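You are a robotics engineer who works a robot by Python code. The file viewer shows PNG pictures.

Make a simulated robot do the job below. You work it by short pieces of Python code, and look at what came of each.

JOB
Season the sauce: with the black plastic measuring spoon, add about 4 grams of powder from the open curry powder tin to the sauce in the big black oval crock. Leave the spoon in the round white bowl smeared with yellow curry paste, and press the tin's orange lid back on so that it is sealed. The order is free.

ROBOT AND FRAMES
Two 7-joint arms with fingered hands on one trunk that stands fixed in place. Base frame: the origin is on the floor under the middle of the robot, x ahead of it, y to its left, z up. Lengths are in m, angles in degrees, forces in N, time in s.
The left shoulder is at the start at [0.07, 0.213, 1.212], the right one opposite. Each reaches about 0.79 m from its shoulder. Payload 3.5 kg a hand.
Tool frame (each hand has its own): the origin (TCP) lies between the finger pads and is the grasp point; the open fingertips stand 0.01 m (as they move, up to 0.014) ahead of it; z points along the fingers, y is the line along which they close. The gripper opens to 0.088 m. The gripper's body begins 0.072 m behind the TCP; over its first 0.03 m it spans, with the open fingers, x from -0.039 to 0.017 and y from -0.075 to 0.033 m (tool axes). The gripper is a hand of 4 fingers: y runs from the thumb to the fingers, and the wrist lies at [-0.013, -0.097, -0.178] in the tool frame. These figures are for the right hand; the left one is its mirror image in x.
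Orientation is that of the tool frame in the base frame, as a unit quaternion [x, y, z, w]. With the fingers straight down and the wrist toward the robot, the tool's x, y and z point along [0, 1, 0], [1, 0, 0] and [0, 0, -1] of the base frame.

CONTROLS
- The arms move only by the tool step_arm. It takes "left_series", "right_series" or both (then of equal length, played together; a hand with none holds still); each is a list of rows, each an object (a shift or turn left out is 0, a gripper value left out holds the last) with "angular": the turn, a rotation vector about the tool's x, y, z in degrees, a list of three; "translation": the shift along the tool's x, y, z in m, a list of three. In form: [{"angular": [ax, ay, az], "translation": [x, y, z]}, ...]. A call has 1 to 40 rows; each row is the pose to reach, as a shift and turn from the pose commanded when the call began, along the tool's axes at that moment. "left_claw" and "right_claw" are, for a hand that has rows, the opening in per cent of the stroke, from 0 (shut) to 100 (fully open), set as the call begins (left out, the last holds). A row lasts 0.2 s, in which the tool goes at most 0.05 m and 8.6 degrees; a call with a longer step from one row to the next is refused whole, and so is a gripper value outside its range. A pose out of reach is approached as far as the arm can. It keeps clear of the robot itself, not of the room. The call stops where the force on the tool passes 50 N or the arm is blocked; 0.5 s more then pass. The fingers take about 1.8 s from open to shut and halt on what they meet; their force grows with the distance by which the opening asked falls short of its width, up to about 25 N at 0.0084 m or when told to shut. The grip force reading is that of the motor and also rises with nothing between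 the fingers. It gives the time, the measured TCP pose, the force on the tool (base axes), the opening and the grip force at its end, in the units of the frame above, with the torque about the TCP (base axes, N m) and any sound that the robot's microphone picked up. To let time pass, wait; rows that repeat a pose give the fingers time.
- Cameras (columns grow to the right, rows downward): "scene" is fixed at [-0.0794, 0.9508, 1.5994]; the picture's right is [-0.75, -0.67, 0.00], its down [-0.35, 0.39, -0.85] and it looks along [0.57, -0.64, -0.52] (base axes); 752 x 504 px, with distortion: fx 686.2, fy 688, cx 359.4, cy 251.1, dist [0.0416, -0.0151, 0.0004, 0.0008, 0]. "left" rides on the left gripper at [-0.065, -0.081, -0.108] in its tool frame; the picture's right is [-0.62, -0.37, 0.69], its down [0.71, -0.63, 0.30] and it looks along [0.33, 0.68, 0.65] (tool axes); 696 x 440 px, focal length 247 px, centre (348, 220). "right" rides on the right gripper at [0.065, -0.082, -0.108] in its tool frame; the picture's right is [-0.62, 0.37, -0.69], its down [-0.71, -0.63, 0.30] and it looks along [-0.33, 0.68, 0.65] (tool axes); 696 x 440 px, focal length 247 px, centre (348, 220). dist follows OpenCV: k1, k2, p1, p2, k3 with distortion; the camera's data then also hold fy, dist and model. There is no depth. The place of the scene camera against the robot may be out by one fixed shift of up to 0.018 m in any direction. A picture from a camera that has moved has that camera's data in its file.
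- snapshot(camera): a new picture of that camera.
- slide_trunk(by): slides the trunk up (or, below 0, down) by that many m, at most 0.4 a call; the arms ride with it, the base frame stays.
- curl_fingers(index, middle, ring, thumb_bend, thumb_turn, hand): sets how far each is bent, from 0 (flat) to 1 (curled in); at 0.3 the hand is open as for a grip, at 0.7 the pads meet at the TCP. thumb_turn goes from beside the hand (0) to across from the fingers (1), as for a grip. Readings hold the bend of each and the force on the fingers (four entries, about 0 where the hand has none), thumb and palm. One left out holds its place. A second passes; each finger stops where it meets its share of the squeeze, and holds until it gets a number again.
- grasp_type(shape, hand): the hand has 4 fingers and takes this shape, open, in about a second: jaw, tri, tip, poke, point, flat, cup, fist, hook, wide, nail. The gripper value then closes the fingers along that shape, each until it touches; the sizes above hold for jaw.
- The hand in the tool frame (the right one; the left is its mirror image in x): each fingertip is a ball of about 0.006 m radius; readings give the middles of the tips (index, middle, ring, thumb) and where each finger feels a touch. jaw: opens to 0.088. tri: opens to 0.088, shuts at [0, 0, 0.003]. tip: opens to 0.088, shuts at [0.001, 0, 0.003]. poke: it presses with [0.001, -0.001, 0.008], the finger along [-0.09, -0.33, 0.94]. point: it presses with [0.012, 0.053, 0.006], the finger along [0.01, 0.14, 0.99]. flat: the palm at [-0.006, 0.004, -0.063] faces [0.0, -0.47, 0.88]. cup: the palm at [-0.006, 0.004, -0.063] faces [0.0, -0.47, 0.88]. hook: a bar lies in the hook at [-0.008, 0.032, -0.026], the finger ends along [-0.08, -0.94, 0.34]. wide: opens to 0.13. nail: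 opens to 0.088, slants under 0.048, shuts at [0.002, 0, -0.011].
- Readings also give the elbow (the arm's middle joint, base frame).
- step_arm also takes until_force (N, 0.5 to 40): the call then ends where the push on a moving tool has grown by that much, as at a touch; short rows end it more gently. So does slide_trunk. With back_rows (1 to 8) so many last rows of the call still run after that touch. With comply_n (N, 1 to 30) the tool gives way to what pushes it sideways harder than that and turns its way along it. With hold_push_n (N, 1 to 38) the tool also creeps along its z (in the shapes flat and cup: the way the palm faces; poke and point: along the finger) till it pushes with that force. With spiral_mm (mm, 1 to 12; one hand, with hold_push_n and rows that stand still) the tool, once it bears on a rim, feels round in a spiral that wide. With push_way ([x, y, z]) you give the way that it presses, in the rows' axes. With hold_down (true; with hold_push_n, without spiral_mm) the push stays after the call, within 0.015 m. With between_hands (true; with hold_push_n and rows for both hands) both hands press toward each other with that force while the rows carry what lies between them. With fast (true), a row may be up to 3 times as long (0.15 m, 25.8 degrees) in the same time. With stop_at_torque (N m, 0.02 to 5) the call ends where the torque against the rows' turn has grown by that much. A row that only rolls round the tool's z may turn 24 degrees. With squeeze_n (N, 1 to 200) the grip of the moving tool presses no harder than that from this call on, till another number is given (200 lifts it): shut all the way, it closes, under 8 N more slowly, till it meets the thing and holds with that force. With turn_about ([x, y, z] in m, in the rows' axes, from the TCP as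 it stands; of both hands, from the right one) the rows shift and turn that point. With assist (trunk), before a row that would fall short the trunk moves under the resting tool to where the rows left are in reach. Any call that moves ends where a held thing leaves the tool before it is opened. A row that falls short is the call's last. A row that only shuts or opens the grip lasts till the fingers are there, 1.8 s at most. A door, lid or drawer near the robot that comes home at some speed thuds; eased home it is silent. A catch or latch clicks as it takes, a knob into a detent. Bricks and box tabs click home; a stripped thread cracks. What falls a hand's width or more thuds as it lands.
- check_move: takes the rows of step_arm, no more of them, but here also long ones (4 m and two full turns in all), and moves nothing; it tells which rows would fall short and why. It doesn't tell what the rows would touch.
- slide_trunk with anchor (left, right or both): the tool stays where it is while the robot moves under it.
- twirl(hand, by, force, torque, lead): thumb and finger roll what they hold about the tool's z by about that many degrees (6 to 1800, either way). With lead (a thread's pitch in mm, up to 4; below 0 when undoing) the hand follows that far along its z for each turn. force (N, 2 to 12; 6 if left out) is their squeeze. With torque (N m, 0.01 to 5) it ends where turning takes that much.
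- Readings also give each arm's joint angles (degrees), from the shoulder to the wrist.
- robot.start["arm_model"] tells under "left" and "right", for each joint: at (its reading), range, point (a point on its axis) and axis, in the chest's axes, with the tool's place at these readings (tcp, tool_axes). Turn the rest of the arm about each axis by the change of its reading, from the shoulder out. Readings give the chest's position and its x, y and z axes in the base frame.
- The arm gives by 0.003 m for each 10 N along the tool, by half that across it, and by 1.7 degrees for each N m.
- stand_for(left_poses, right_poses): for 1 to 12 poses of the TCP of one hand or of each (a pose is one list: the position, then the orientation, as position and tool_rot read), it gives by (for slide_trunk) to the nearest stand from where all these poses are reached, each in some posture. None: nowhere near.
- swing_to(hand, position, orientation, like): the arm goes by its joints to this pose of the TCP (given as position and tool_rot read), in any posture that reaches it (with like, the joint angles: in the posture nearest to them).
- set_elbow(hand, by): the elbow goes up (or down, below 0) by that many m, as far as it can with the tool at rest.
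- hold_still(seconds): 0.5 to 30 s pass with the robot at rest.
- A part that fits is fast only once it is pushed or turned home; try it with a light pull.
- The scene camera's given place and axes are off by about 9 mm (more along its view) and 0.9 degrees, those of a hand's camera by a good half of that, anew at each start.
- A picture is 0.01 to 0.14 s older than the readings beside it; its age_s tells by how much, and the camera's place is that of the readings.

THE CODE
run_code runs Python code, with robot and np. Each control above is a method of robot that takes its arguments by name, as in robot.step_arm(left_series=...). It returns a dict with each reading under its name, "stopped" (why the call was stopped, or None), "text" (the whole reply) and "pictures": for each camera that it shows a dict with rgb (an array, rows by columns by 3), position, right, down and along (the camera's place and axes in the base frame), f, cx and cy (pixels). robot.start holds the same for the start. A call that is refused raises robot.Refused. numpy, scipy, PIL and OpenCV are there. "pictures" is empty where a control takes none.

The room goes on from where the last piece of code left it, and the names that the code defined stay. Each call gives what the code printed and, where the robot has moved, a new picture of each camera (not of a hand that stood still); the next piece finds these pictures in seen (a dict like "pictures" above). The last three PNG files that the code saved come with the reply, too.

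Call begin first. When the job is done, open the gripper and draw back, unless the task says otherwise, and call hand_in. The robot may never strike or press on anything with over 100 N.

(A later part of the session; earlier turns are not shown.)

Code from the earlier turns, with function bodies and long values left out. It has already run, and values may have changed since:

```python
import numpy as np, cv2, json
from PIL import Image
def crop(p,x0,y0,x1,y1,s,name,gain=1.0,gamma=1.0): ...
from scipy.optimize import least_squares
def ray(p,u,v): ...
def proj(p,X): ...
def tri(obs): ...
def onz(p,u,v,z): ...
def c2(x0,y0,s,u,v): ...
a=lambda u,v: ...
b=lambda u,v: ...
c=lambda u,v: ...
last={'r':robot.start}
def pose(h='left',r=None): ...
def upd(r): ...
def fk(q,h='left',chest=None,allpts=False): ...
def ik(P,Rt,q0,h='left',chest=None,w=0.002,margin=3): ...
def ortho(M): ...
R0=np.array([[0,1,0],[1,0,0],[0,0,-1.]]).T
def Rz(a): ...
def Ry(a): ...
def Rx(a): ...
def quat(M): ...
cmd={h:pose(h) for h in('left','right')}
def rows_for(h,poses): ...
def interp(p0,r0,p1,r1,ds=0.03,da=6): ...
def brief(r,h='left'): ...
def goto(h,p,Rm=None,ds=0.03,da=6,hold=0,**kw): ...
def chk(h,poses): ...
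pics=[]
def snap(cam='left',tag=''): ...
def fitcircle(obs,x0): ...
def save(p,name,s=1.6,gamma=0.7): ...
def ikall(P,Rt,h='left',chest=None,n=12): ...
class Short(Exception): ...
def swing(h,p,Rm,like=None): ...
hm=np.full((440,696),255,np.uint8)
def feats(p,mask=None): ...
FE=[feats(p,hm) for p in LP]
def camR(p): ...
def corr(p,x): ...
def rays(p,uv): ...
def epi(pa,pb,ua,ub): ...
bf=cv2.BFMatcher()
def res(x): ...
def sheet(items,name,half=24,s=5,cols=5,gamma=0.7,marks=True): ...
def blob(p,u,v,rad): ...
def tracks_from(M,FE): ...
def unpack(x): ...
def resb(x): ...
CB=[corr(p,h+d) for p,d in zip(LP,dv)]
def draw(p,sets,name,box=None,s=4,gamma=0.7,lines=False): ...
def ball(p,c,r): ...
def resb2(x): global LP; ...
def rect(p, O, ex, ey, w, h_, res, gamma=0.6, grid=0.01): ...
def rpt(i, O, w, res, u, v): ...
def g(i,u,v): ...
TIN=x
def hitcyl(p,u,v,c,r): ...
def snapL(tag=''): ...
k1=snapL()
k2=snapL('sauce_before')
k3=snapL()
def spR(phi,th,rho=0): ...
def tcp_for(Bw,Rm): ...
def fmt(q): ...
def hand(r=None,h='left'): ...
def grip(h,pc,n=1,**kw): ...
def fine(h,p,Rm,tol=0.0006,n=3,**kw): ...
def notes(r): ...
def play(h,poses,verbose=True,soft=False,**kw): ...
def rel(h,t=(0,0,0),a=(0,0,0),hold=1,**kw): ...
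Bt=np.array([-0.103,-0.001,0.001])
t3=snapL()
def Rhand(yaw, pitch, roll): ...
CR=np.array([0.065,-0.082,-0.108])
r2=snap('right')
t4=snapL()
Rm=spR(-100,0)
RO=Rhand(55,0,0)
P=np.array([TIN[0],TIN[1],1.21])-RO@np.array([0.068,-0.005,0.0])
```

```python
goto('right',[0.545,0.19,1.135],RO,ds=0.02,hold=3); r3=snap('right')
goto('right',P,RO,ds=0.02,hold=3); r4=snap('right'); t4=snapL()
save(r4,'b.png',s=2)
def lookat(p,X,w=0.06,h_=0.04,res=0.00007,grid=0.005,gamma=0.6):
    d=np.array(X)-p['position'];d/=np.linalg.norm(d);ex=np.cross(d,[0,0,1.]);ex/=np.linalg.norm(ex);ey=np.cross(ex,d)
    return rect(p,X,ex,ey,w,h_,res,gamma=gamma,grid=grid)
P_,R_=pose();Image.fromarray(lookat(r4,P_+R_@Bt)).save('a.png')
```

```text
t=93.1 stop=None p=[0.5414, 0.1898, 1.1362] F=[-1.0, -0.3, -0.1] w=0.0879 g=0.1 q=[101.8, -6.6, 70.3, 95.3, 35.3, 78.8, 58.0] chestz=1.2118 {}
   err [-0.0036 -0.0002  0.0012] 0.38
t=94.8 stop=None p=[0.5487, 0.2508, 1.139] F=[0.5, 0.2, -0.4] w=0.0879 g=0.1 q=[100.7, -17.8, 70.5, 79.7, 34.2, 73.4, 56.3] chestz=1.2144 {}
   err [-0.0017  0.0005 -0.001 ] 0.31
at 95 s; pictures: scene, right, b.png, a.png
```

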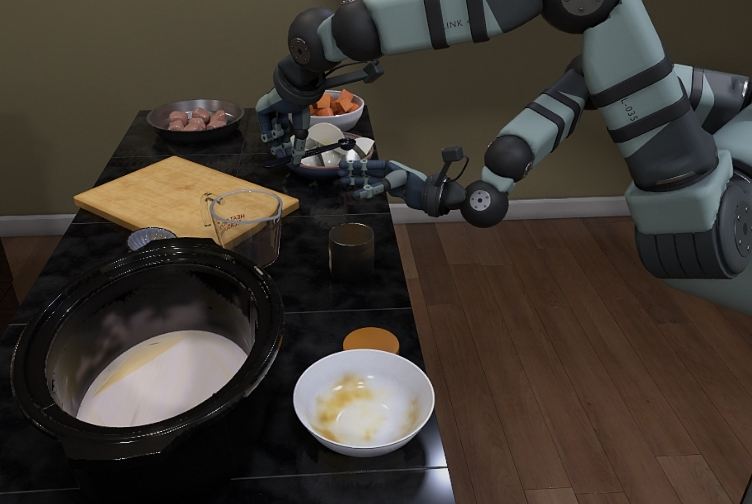

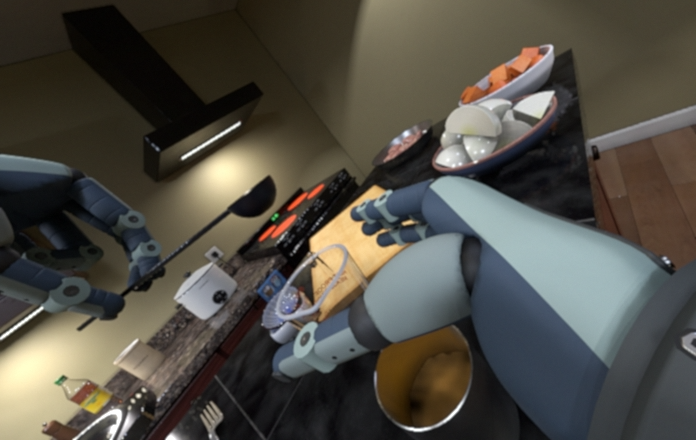

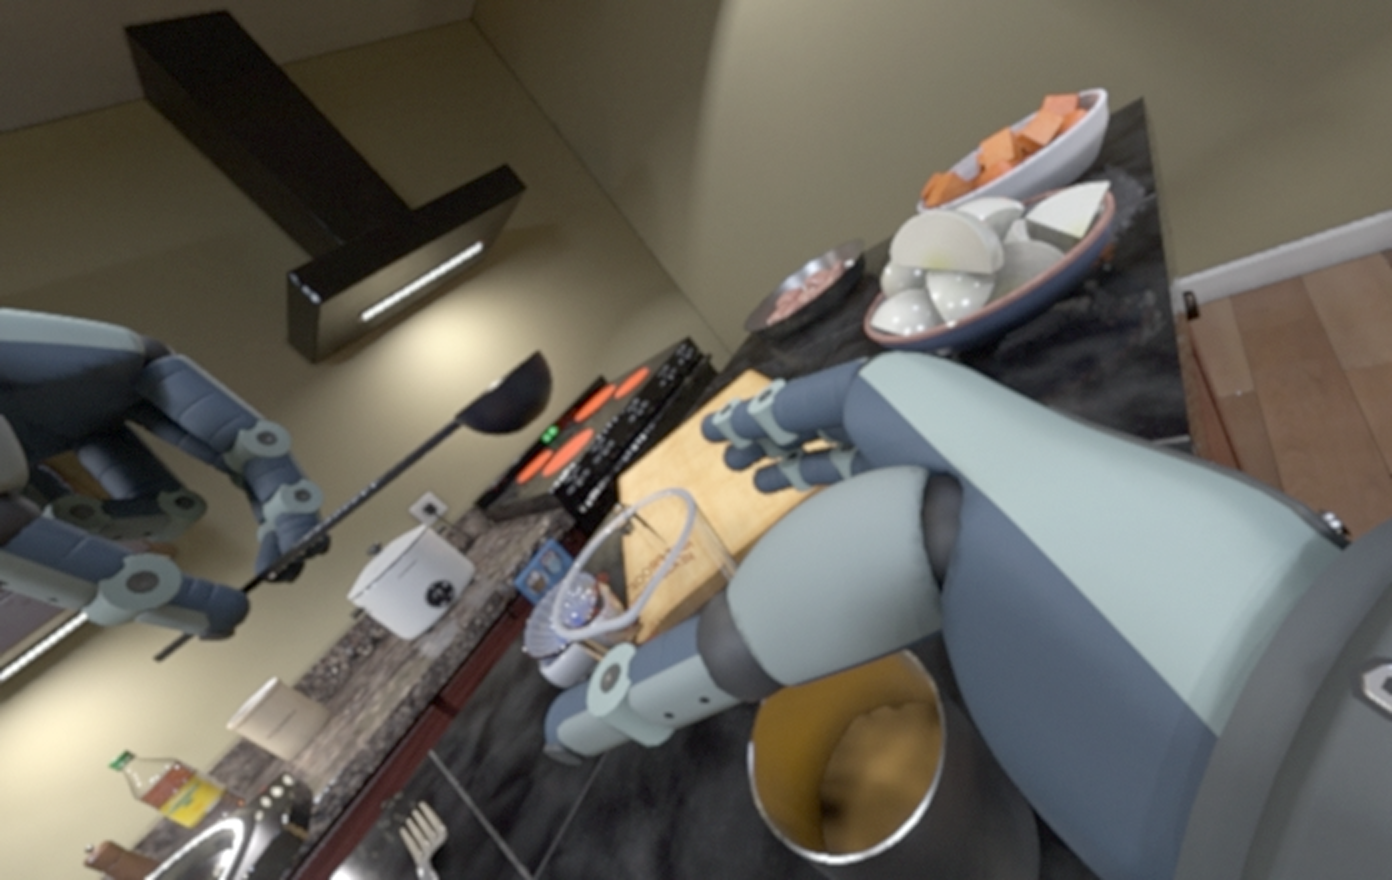

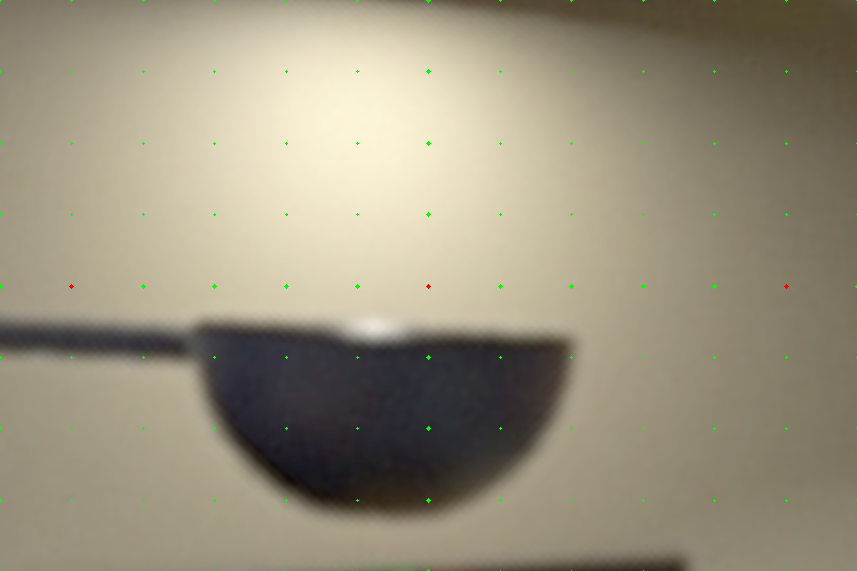

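```python
RP=[p for p in pics if p['cam']=='right']
hmR=np.ascontiguousarray(hm[:,::-1])
FR=[feats(p,hmR) for p in RP]
allC=CB+[k1,k2,k3]; allF=FE+[feats(p,hm) for p in (k1,k2,k3)]
def match(Fa,Fb,pa,pb,thr=10):
    ms=[m for m,n in bf.knnMatch(Fa[1],Fb[1],k=2) if m.distance<0.72*n.distance]
    if not ms: return None
    ua=Fa[0][[m.queryIdx for m in ms]];ub=Fb[0][[m.trainIdx for m in ms]]
    ok=np.abs(epi(pa,pb,ua,ub))<thr
    return (ua[ok],ub[ok]) if ok.sum()>=6 else None
M1=[(i,j,match(FR[i],allF[j],RP[i],allC[j])) for i in range(len(RP)) for j in range(len(allC))];M1=[m for m in M1 if m[2]]
M2=[(i,j,match(FR[i],FR[j],RP[i],RP[j])) for i in range(len(RP)) for j in range(i+1,len(RP))];M2=[m for m in M2 if m[2]]
print(sum(len(m[2][0]) for m in M1),sum(len(m[2][0]) for m in M2))
def resR(x):
    Cr=[corr(p,x) for p in RP]
    return np.concatenate([epi(Cr[i],allC[j],*m) for i,j,m in M1]+[0.5*epi(Cr[i],Cr[j],*m) for i,j,m in M2]+[x[:3]/0.005*0.3,x[3:6]/0.01*0.3])
s=least_squares(resR,np.zeros(6),loss='cauchy',f_scale=1.0,x_scale=0.005)
s=least_squares(resR,s.x,loss='cauchy',f_scale=0.4,x_scale=0.005)
xR=s.x;print(xR[:3],np.degrees(xR[3:]),np.median(np.abs(resR(np.zeros(6)))),np.median(np.abs(s.fun)))
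def circ(c,r,n=90): a_=np.linspace(0,2*np.pi,n);return np.array(c)+r*np.c_[np.cos(a_),np.sin(a_),0*a_]
pc=corr(r4,xR);P_,R_=r4['tcp'];tips=np.array(last['r']['right_fingertips'])@R_.T+P_
draw(pc,[(ball(pc,t,0.006),(0,255,0)) for t in tips]+[(proj(pc,circ(TIN[:3],TIN[3])),(255,0,0)),(proj(pc,circ([*TIN[:2],1.003],0.0345)),(0,255,255))],'a.png',(250,170,500,440),4)
```

```text
1215 1487
[0.0021 0.0001 0.0063] [ 0.4494  0.2581 -0.1609] 0.33662256138564084 0.14469964152638087
at 95 s; pictures: a.png
```

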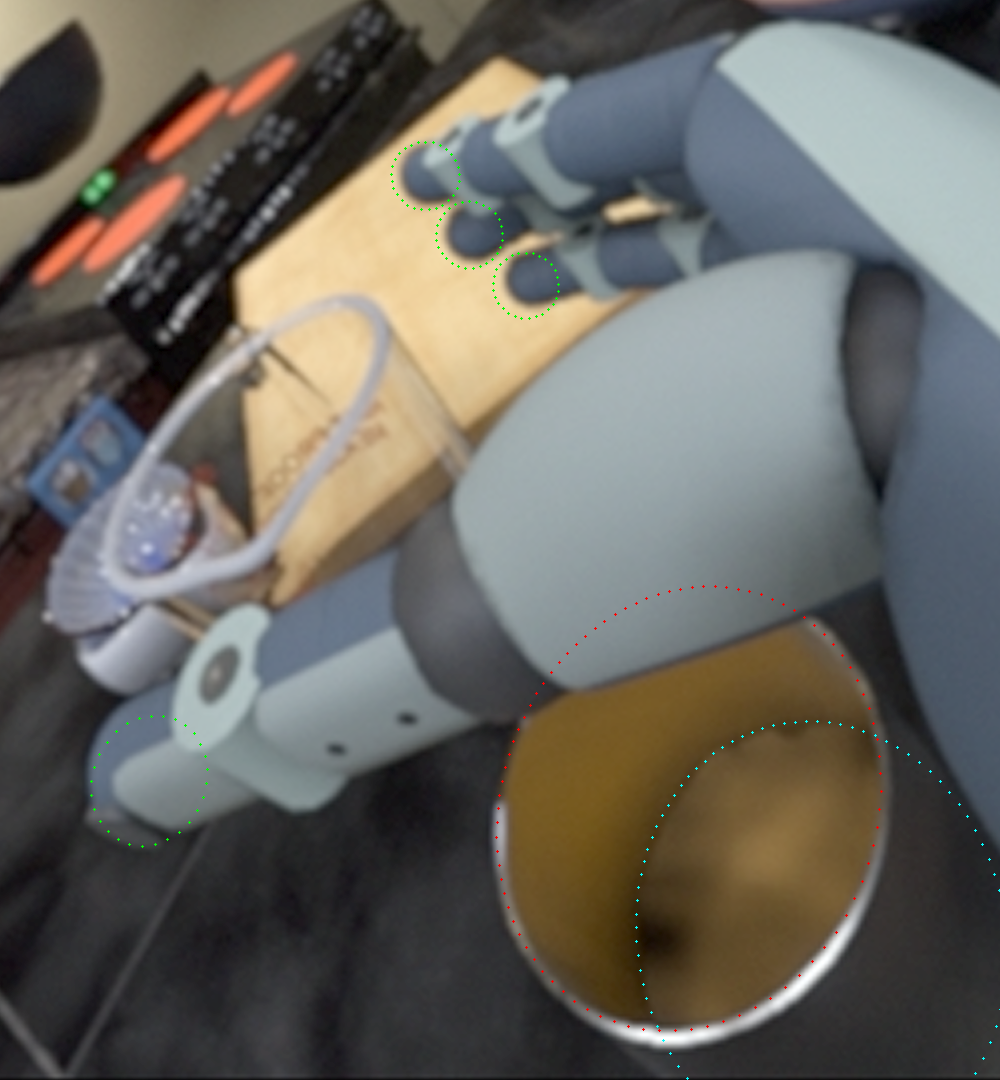

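```python
def snapR(tag=''):
    p=snap('right',tag); return corr(p,xR)
rc=corr(r4,xR); P_,R_=t4['tcp']
Bw=P_+R_@Bt
s_=-R_[:,0];n_=-R_[:,2];y_=R_[:,1]
im1=rect(t4,Bw+0.04*-s_,s_,y_,0.14,0.04,0.0001,grid=0.005)
im2=rect(rc,Bw+0.04*-s_,s_,n_,0.14,0.04,0.0001,grid=0.005)
Image.fromarray(np.vstack([im1,im2])).save('a.png')
print(R_.T@(t4['position']-Bw),R_.T@(rc['position']-Bw))
```

```text
[ 0.0342 -0.0869 -0.1194] [-0.0657 -0.1127  0.0086]
at 95 s; pictures: a.png
```

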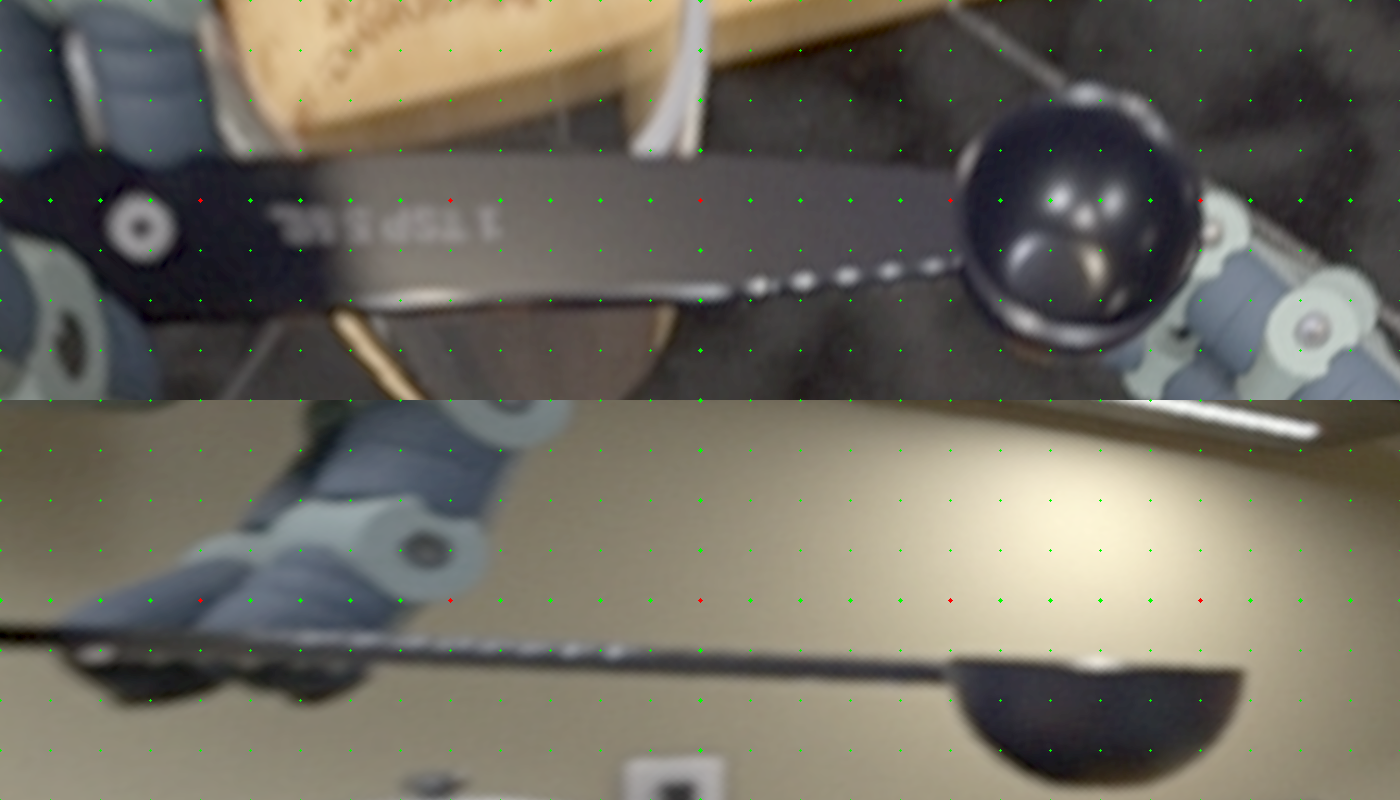

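```python
ims=[]
for i in range(5):
    upd(robot.hold_still(seconds=3)); a_=snapL();b_=snapR();hand()
    ims.append(np.hstack([rect(a_,Bw,s_,y_,0.05,0.036,0.00014,grid=0.005),rect(b_,Bw+0.03*-s_,s_,n_,0.12,0.036,0.00014,grid=0.005)]))
Image.fromarray(np.vstack(ims)).save('a.png')
```

```text
{'width': 0.0111, 'grasp_force': 10.8, 'shape': 'tri', 'bend': [0.65, 0.67, 1.0, 0.62, 1.0], 'finger forces': [4.4, 6.7, 0.1, 0.1, 11.1, 0.0], 'fingertips': [[-0.0067, 0.0098, 0.0035], [0.0081, 0.0094, 0.0026], [0.0203, -0.004, -0.0546], [0.0, -0.0158, 0.0018]], 'touch': [[-0.0076, 0.006, 0.0044], [0.0077, 0.0063, 0.0028], None, [-0.0005, -0.0101, 0.0021]]}
{'width': 0.0118, 'grasp_force': 11.6, 'shape': 'tri', 'bend': [0.66, 0.68, 1.0, 0.62, 1.0], 'finger forces': [4.8, 6.5, 0.0, 0.0, 11.3, 0.0], 'fingertips': [[-0.0064, 0.0107, 0.0034], [0.007, 0.009, 0.0033], [0.0203, -0.004, -0.0546], [-0.0008, -0.0151, 0.0019]], 'touch': [[-0.0077, 0.0056, 0.0027], [0.0073, 0.0047, 0.0028], None, [-0.0004, -0.0108, 0.0024]]}
{'width': 0.0111, 'grasp_force': 11.2, 'shape': 'tri', 'bend': [0.66, 0.67, 1.0, 0.62, 1.0], 'finger forces': [4.0, 6.8, 0.1, 0.1, 10.8, 0.0], 'fingertips': [[-0.0066, 0.0101, 0.0032], [0.007, 0.009, 0.0033], [0.0203, -0.004, -0.0546], [0.0006, -0.0146, 0.0021]], 'touch': [[-0.0073, 0.0061, 0.003], [0.0058, 0.006, 0.0024], None, [-0.0001, -0.0109, 0.0024]]}
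{'width': 0.0113, 'grasp_force': 11.0, 'shape': 'tri', 'bend': [0.66, 0.67, 1.0, 0.62, 1.0], 'finger forces': [4.1, 7.2, 0.0, 0.0, 11.2, 0.0], 'fingertips': [[-0.0066, 0.0101, 0.0032], [0.0065, 0.0087, 0.0033], [0.0203, -0.004, -0.0546], [-0.0002, -0.0157, 0.0037]], 'touch': [[-0.0072, 0.0053, 0.0027], [0.0063, 0.006, 0.0028], None, [-0.0001, -0.0118, 0.0035]]}
{'width': 0.0123, 'grasp_force': 11.2, 'shape': 'tri', 'bend': [0.66, 0.67, 1.0, 0.61, 1.0], 'finger forces': [3.5, 7.5, 0.0, 0.0, 10.9, 0.1], 'fingertips': [[-0.0066, 0.0101, 0.0032], [0.0065, 0.0087, 0.0033], [0.0203, -0.004, -0.0546], [0.001, -0.015, 0.0025]], 'touch': [[-0.0068, 0.006, 0.0029], [0.0057, 0.006, 0.0031], None, [0.0004, -0.0112, 0.0018]]}
at 110 s; pictures: scene, a.png
```

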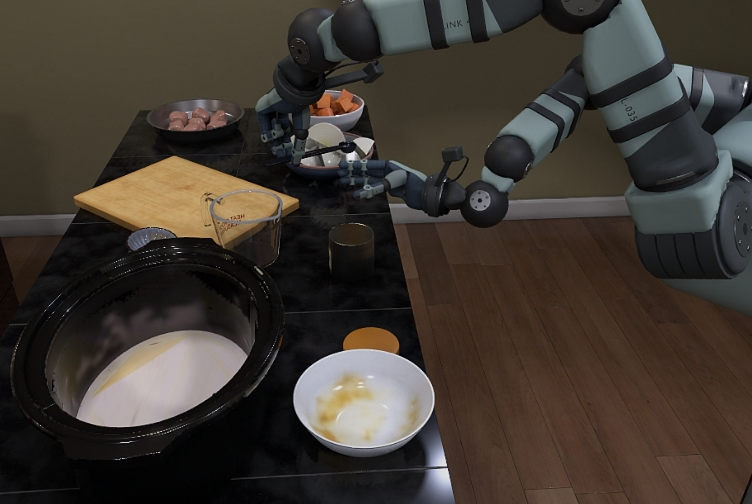

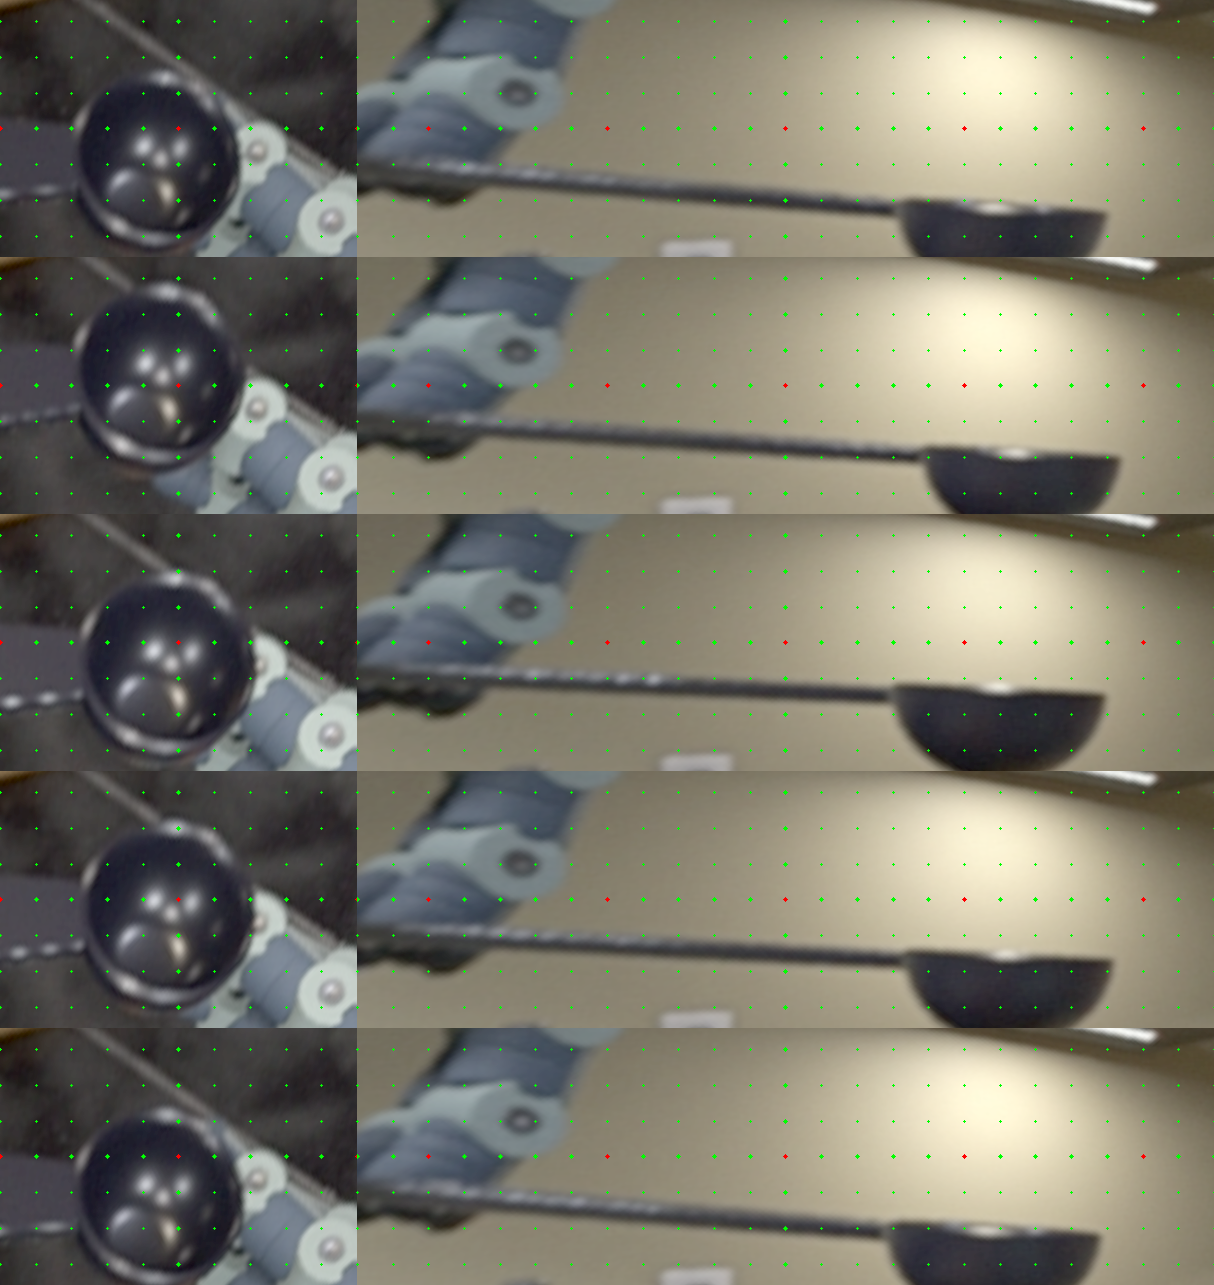

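```python
goto('right',[0.53,0.16,1.13],RO,ds=0.04)
RT=Rhand(55,45,0);PT=np.array([0.515,0.165,1.06])
goto('right',PT,RT,ds=0.03,da=8,hold=2); tinR=[snapR('tin0')]; tinL=[snapL('tin0')]
goto('right',[0.52,0.0,1.15],Rhand(55,30,0),ds=0.04,da=8)
Bt=np.array([-0.103,0.0014,0.007])
xs=-np.array([-0.0965,0.0044,0.0048]);xs/=np.linalg.norm(xs);zs=np.array([0,0,1.]);zs-=xs*(xs@zs);zs/=np.linalg.norm(zs);Rs=np.array([xs,np.cross(zs,xs),zs]).T
def spoon_pose(Bw,phi,th,rho=0):
    Rm=spR(phi,th,rho)@Rs.T; return np.array(Bw)-Rm@Bt,Rm
PHI=-112
def tp(a_,z,th,lat=0,phi=None):
    phi=PHI if phi is None else phi
    d=np.array([np.cos(np.radians(phi)),np.sin(np.radians(phi))]);l=np.array([-d[1],d[0]])
    return spoon_pose([*(TIN[:2]+a_*d+lat*l),z],phi,th)
def path(keys,dz=0.008,da=4,**kw):
    out=[]
    for k0,k1 in zip(keys[:-1],keys[1:]):
        k0=np.array(k0,float);k1=np.array(k1,float)
        n=int(np.ceil(max(np.hypot(*(k1-k0)[:2])/dz,abs(k1[2]-k0[2])/da,1)))
        out+=[tp(*(k0+(k1-k0)*i/n),**kw) for i in range(1,n+1)]
    return out
keys=[(0,1.15,0),(-0.003,1.09,65),(-0.003,1.0,66),(0.020,1.0,47),(0.020,1.01,41),(0.018,1.02,35),(0.017,1.03,27),(0.016,1.04,17),(0.012,1.06,2),(0,1.08,0)]
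chk('left',[tp(*k) for k in keys])
q=np.array(last['r']['left_joint angles'])
for k in keys:
    q,ep,ea=ik(*tp(*k),q);print(k,fmt(q),round(ep,4))
Image.fromarray(rect(tinR[0],[*TIN[:2],1.003],[1,0,0],[0,1,0],0.12,0.12,0.00013)).save('a.png')
```

```text
t=110.9 stop=None p=[0.5285, 0.1588, 1.129] F=[-0.9, -0.2, -0.3] w=0.0879 g=0.0 q=[101.0, -1.5, 69.9, 103.6, 36.6, 83.4, 59.3] chestz=1.2134 {}
   err [-0.0015 -0.0012 -0.001 ] 0.31
t=114.2 stop=None p=[0.5137, 0.1636, 1.0609] F=[-0.3, -0.1, -0.1] w=0.0879 g=0.1 q=[54.2, -6.3, 117.4, 98.2, 8.5, 97.3, -54.7] chestz=1.2116 {}
   err [-0.0013 -0.0014  0.0009] 0.13
t=115.7 stop=None p=[0.5192, -0.0014, 1.1527] F=[-0.6, 0.2, -0.3] w=0.0879 g=0.1 q=[38.9, 9.3, 142.5, 128.9, -9.0, 94.3, -86.9] chestz=1.2128 {}
   err [-0.0008 -0.0014  0.0027] 0.32
every row is in reach
left fingertips at the last pose, as now bent (base frame): [[0.596, 0.336, 1.077], [0.601, 0.349, 1.078], [0.596, 0.37, 1.135], [0.577, 0.353, 1.079]]
(0, 1.15, 0) [145, 20, -19, 76, -33, -37, -25] 0.0
(-0.003, 1.09, 65) [158, -20, -4, 116, 18, 14, -38] 0.0
(-0.003, 1.0, 66) [143, -20, -1, 118, 30, 26, -27] 0.0
(0.02, 1.0, 47) [147, -5, -4, 114, 12, 18, -39] 0.0
(0.02, 1.01, 41) [148, 0, -5, 112, 7, 13, -42] 0.0
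(0.018, 1.02, 35) [149, 5, -7, 109, 3, 7, -45] 0.0
(0.017, 1.03, 27) [148, 11, -8, 104, -2, -1, -47] 0.0
(0.016, 1.04, 17) [146, 18, -8, 98, -6, -10, -47] 0.0
(0.012, 1.06, 2) [142, 28, -6, 87, -12, -25, -44] 0.0
(0, 1.08, 0) [141, 30, -5, 82, -13, -31, -43] 0.0
at 116 s; pictures: scene, right, a.png
```

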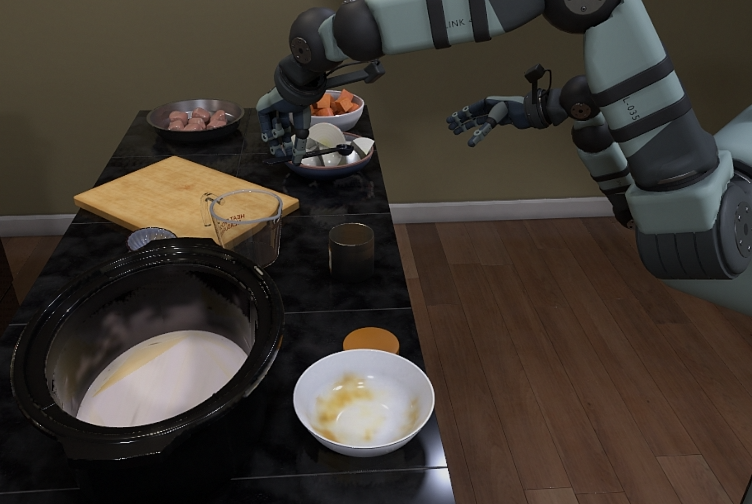

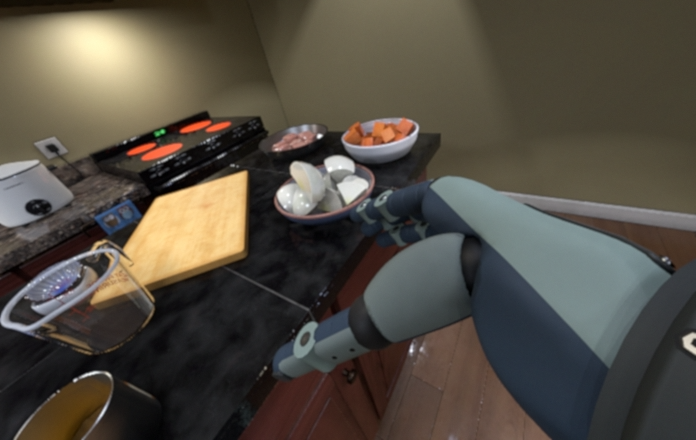

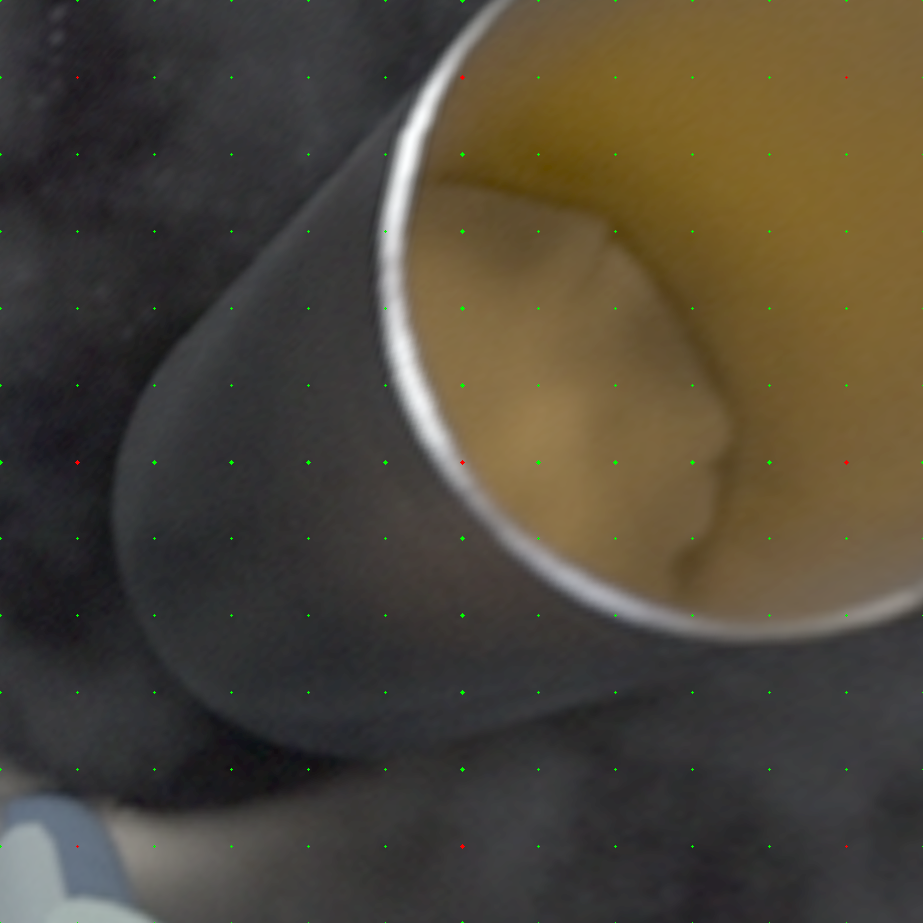

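```python
goto('left',*tp(0,1.16,0),ds=0.03,da=6)
play('left',path([(0,1.16,0),(-0.003,1.10,65),(-0.003,1.065,66)],dz=0.02,da=6)+[tp(-0.003,1.065,66)]*2);hand()
def model_pts(P_,R_):
    Rm=R_@Rs;B=P_+R_@Bt;a_=np.linspace(0,2*np.pi,40)
    return B+0.0129*(np.outer(np.cos(a_),Rm[:,0])+np.outer(np.sin(a_),Rm[:,1]))
def view(name='a.png',right=True):
    a_=snapL();P_,R_=a_['tcp'];mp=model_pts(P_,R_);tr=circ(TIN[:3],TIN[3])
    im=[draw(a_,[(proj(a_,mp),(0,255,0)),(proj(a_,tr),(255,0,0))],None,(400,40,640,280),3)]
    b_=None
    if right:
        b_=snapR();u,v=proj(b_,P_+R_@Bt)[0];u=int(np.clip(u,60,636));v=int(np.clip(v,60,380))
        im.append(draw(b_,[(proj(b_,mp),(0,255,0)),(proj(b_,tr),(255,0,0))],None,(u-60,v-60,u+60,v+60),6))
    Image.fromarray(np.hstack(im)).save(name); return a_,b_
_=view()
```

```text
t=116.7 stop=None p=[0.591, 0.3481, 1.1606] F=[0.1, 0.1, -0.9] w=0.0116 g=10.9 q=[146.1, 20.3, -19.5, 75.4, -33.4, -38.4, -24.3] chestz=1.2133 {}
   err [ 0.003   0.0005 -0.0013] 0.47
t=121.4 stop=None p=[0.5674, 0.2912, 1.159] F=[0.2, 0.0, -0.2] w=0.012 g=11.0 q=[146.0, 16.5, 32.4, 114.8, 63.2, 27.6, -52.5] chestz=1.2114 {}
   err [ 0.0018 -0.0009 -0.001 ] 0.37
{'width': 0.012, 'grasp_force': 11.0, 'shape': 'tri', 'bend': [0.66, 0.67, 1.0, 0.61, 1.0], 'finger forces': [5.0, 6.9, 0.0, 0.0, 11.7, 0.0], 'fingertips': [[-0.0072, 0.0093, 0.0031], [0.0056, 0.0101, 0.0032], [0.0203, -0.004, -0.0546], [-0.0011, -0.0155, 0.0028]], 'touch': [[-0.0076, 0.0064, 0.0034], [0.0061, 0.0064, 0.0025], None, [0.0, -0.0113, 0.0019]]}
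at 121 s; pictures: scene, left, a.png
```

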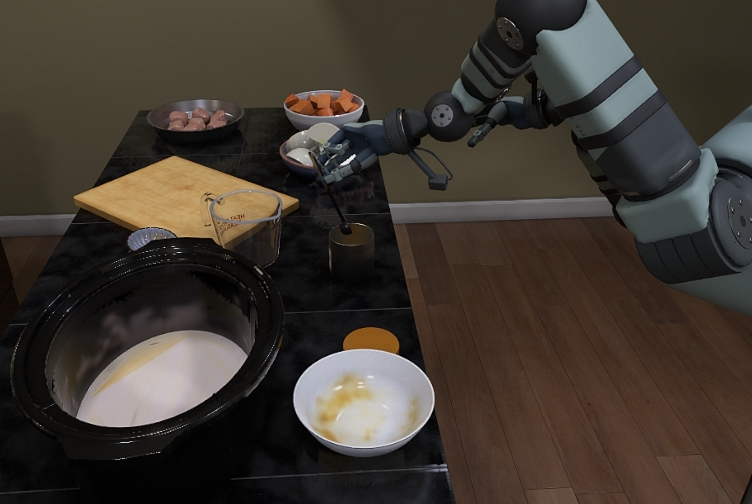

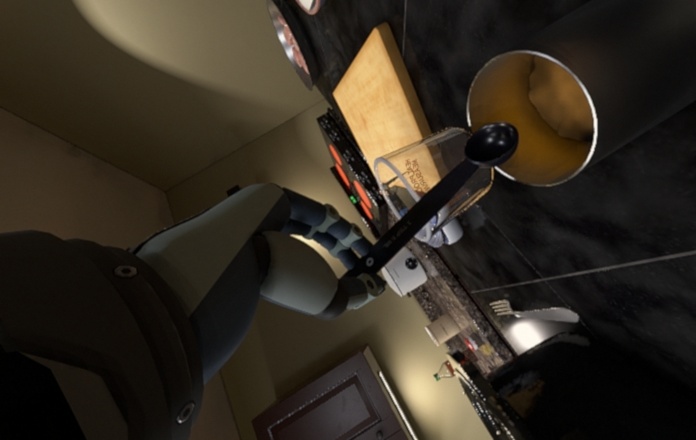

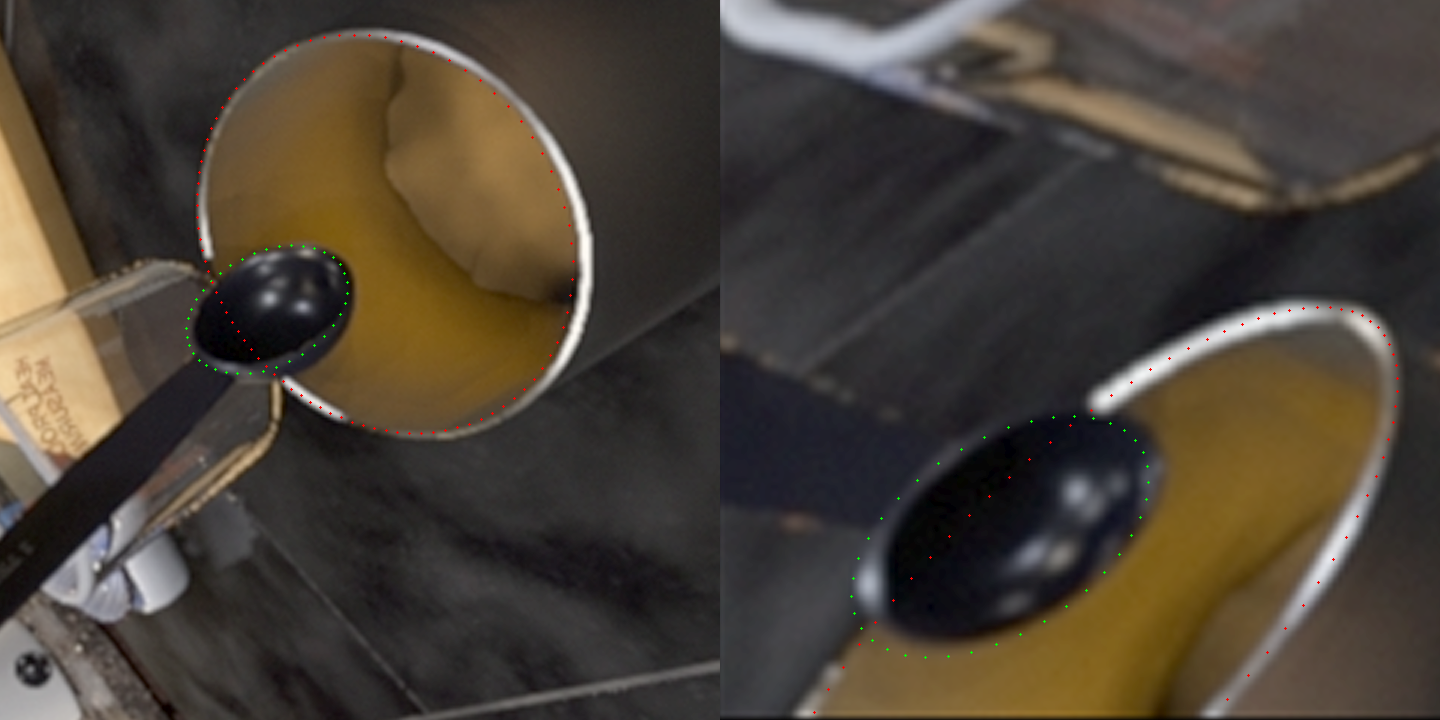

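```python
def where():
    P_,R_=pose();B=P_+R_@Bt;Rm=R_@Rs;d=np.array([np.cos(np.radians(PHI)),np.sin(np.radians(PHI))])
    print('bowl a,lat,z',round((B[:2]-TIN[:2])@d,4),round((B[:2]-TIN[:2])@[-d[1],d[0]],4),round(B[2],4),'pitch',round(np.degrees(np.arcsin(Rm[2,0])),1),'roll',round(np.degrees(np.arcsin(Rm[2,1])),1))
cmd['left']=pose()
play('left',path([(-0.003,1.065,66),(-0.003,1.02,66),],dz=0.008)+path([(-0.003,1.02,66),(-0.003,1.001,66)],dz=0.004)+[tp(-0.003,1.001,66)]);hand();where()
_=view()
```

```text
t=124.0 stop=None p=[0.5662, 0.2922, 1.0971] F=[-0.1, 0.7, 0.6] w=0.012 g=11.3 q=[137.1, 13.0, 29.3, 115.8, 63.8, 35.7, -43.6] chestz=1.2114 {}
   err [0.0006 0.0001 0.0011] 0.41
{'width': 0.012, 'grasp_force': 11.3, 'shape': 'tri', 'bend': [0.66, 0.67, 1.0, 0.61, 1.0], 'finger forces': [5.0, 6.3, 0.0, 0.0, 11.3, 0.0], 'fingertips': [[-0.0072, 0.0093, 0.0031], [0.0078, 0.0098, 0.0025], [0.0203, -0.004, -0.0546], [-0.0011, -0.0155, 0.0028]], 'touch': [[-0.0085, 0.0083, 0.0027], [0.0069, 0.0063, 0.0036], None, [0.0, -0.0113, 0.0015]]}
bowl a,lat,z -0.0039 0.0007 1.0018 pitch 66.3 roll 0.0
at 124 s; pictures: scene, left, a.png
```

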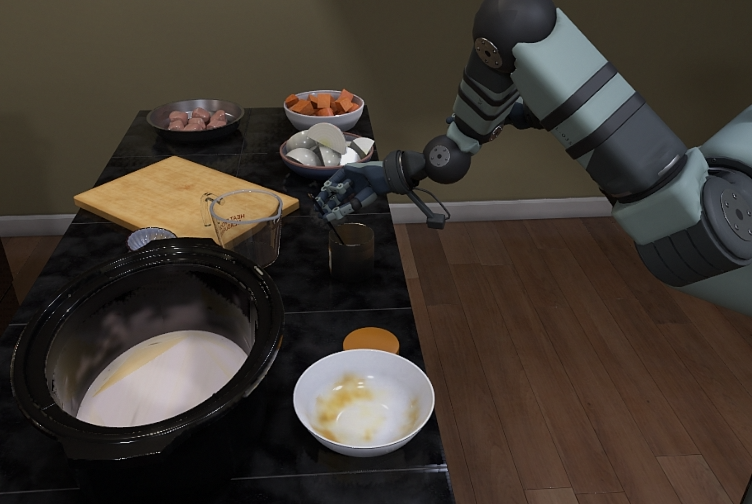

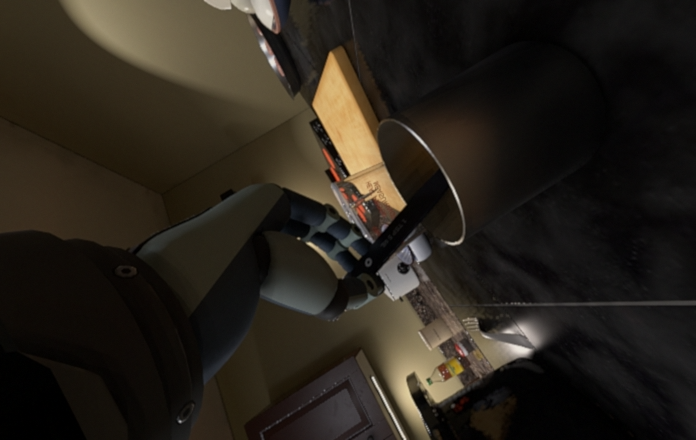

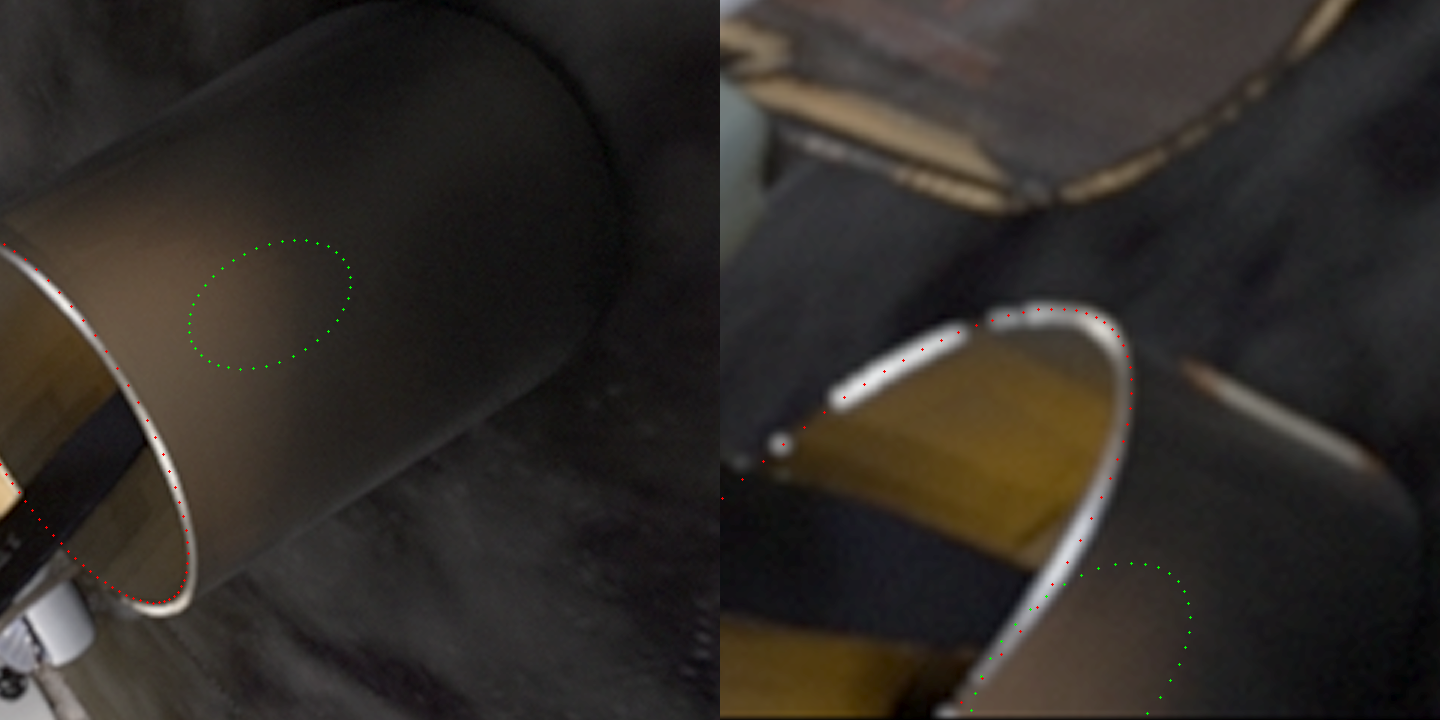

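```python
play('left',path([(-0.003,1.001,66),(0.009,0.998,57),(0.020,0.999,48)],dz=0.004,da=3)+[tp(0.020,0.999,48)]);hand();where()
a1,b1=view('a.png')
play('left',path([(0.020,0.999,48),(0.020,1.01,41),(0.018,1.02,35),(0.017,1.03,27),(0.016,1.04,17),(0.012,1.06,2),(0.005,1.07,0)],dz=0.004,da=3)+[tp(0.005,1.07,0)]);hand();where()
a2,b2=view('b.png')
```

```text
t=128.1 stop=None p=[0.5673, 0.2974, 1.0781] F=[0.1, 0.9, -0.1] w=0.012 g=10.6 q=[140.0, 27.7, 30.6, 113.6, 49.6, 26.6, -56.7] chestz=1.2126 {}
   err [0.0001 0.0013 0.0012] 0.46
{'width': 0.012, 'grasp_force': 10.6, 'shape': 'tri', 'bend': [0.66, 0.67, 1.0, 0.62, 1.0], 'finger forces': [4.4, 6.1, 0.1, 0.0, 10.4, 0.0], 'fingertips': [[-0.0072, 0.0093, 0.0031], [0.0082, 0.0089, 0.003], [0.0203, -0.004, -0.0546], [-0.0001, -0.0163, 0.0023]], 'touch': [[-0.0079, 0.0066, 0.0027], [0.0093, 0.0063, 0.0037], None, [0.0019, -0.0115, 0.0025]]}
bowl a,lat,z 0.0184 -0.0002 0.9998 pitch 48.3 roll 0.3
t=133.6 stop=None p=[0.588, 0.3425, 1.0724] F=[-0.2, 0.6, -0.2] w=0.0118 g=10.8 q=[135.2, 49.4, 31.8, 82.6, 30.7, -26.3, -70.1] chestz=1.2126 {}
   err [ 0.0018 -0.0005  0.0005] 0.33
{'width': 0.0118, 'grasp_force': 10.8, 'shape': 'tri', 'bend': [0.67, 0.67, 1.0, 0.62, 1.0], 'finger forces': [4.0, 7.2, 0.0, 0.0, 11.2, 0.1], 'fingertips': [[-0.0072, 0.0093, 0.0031], [0.0064, 0.0095, 0.0029], [0.0203, -0.004, -0.0546], [0.0009, -0.0145, 0.0022]], 'touch': [[-0.0065, 0.0059, 0.0028], [0.0059, 0.0061, 0.0032], None, [0.0005, -0.0106, 0.0025]]}
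bowl a,lat,z 0.0047 0.0014 1.0703 pitch 0.1 roll 0.1
at 134 s; pictures: scene, left, a.png, b.png
```

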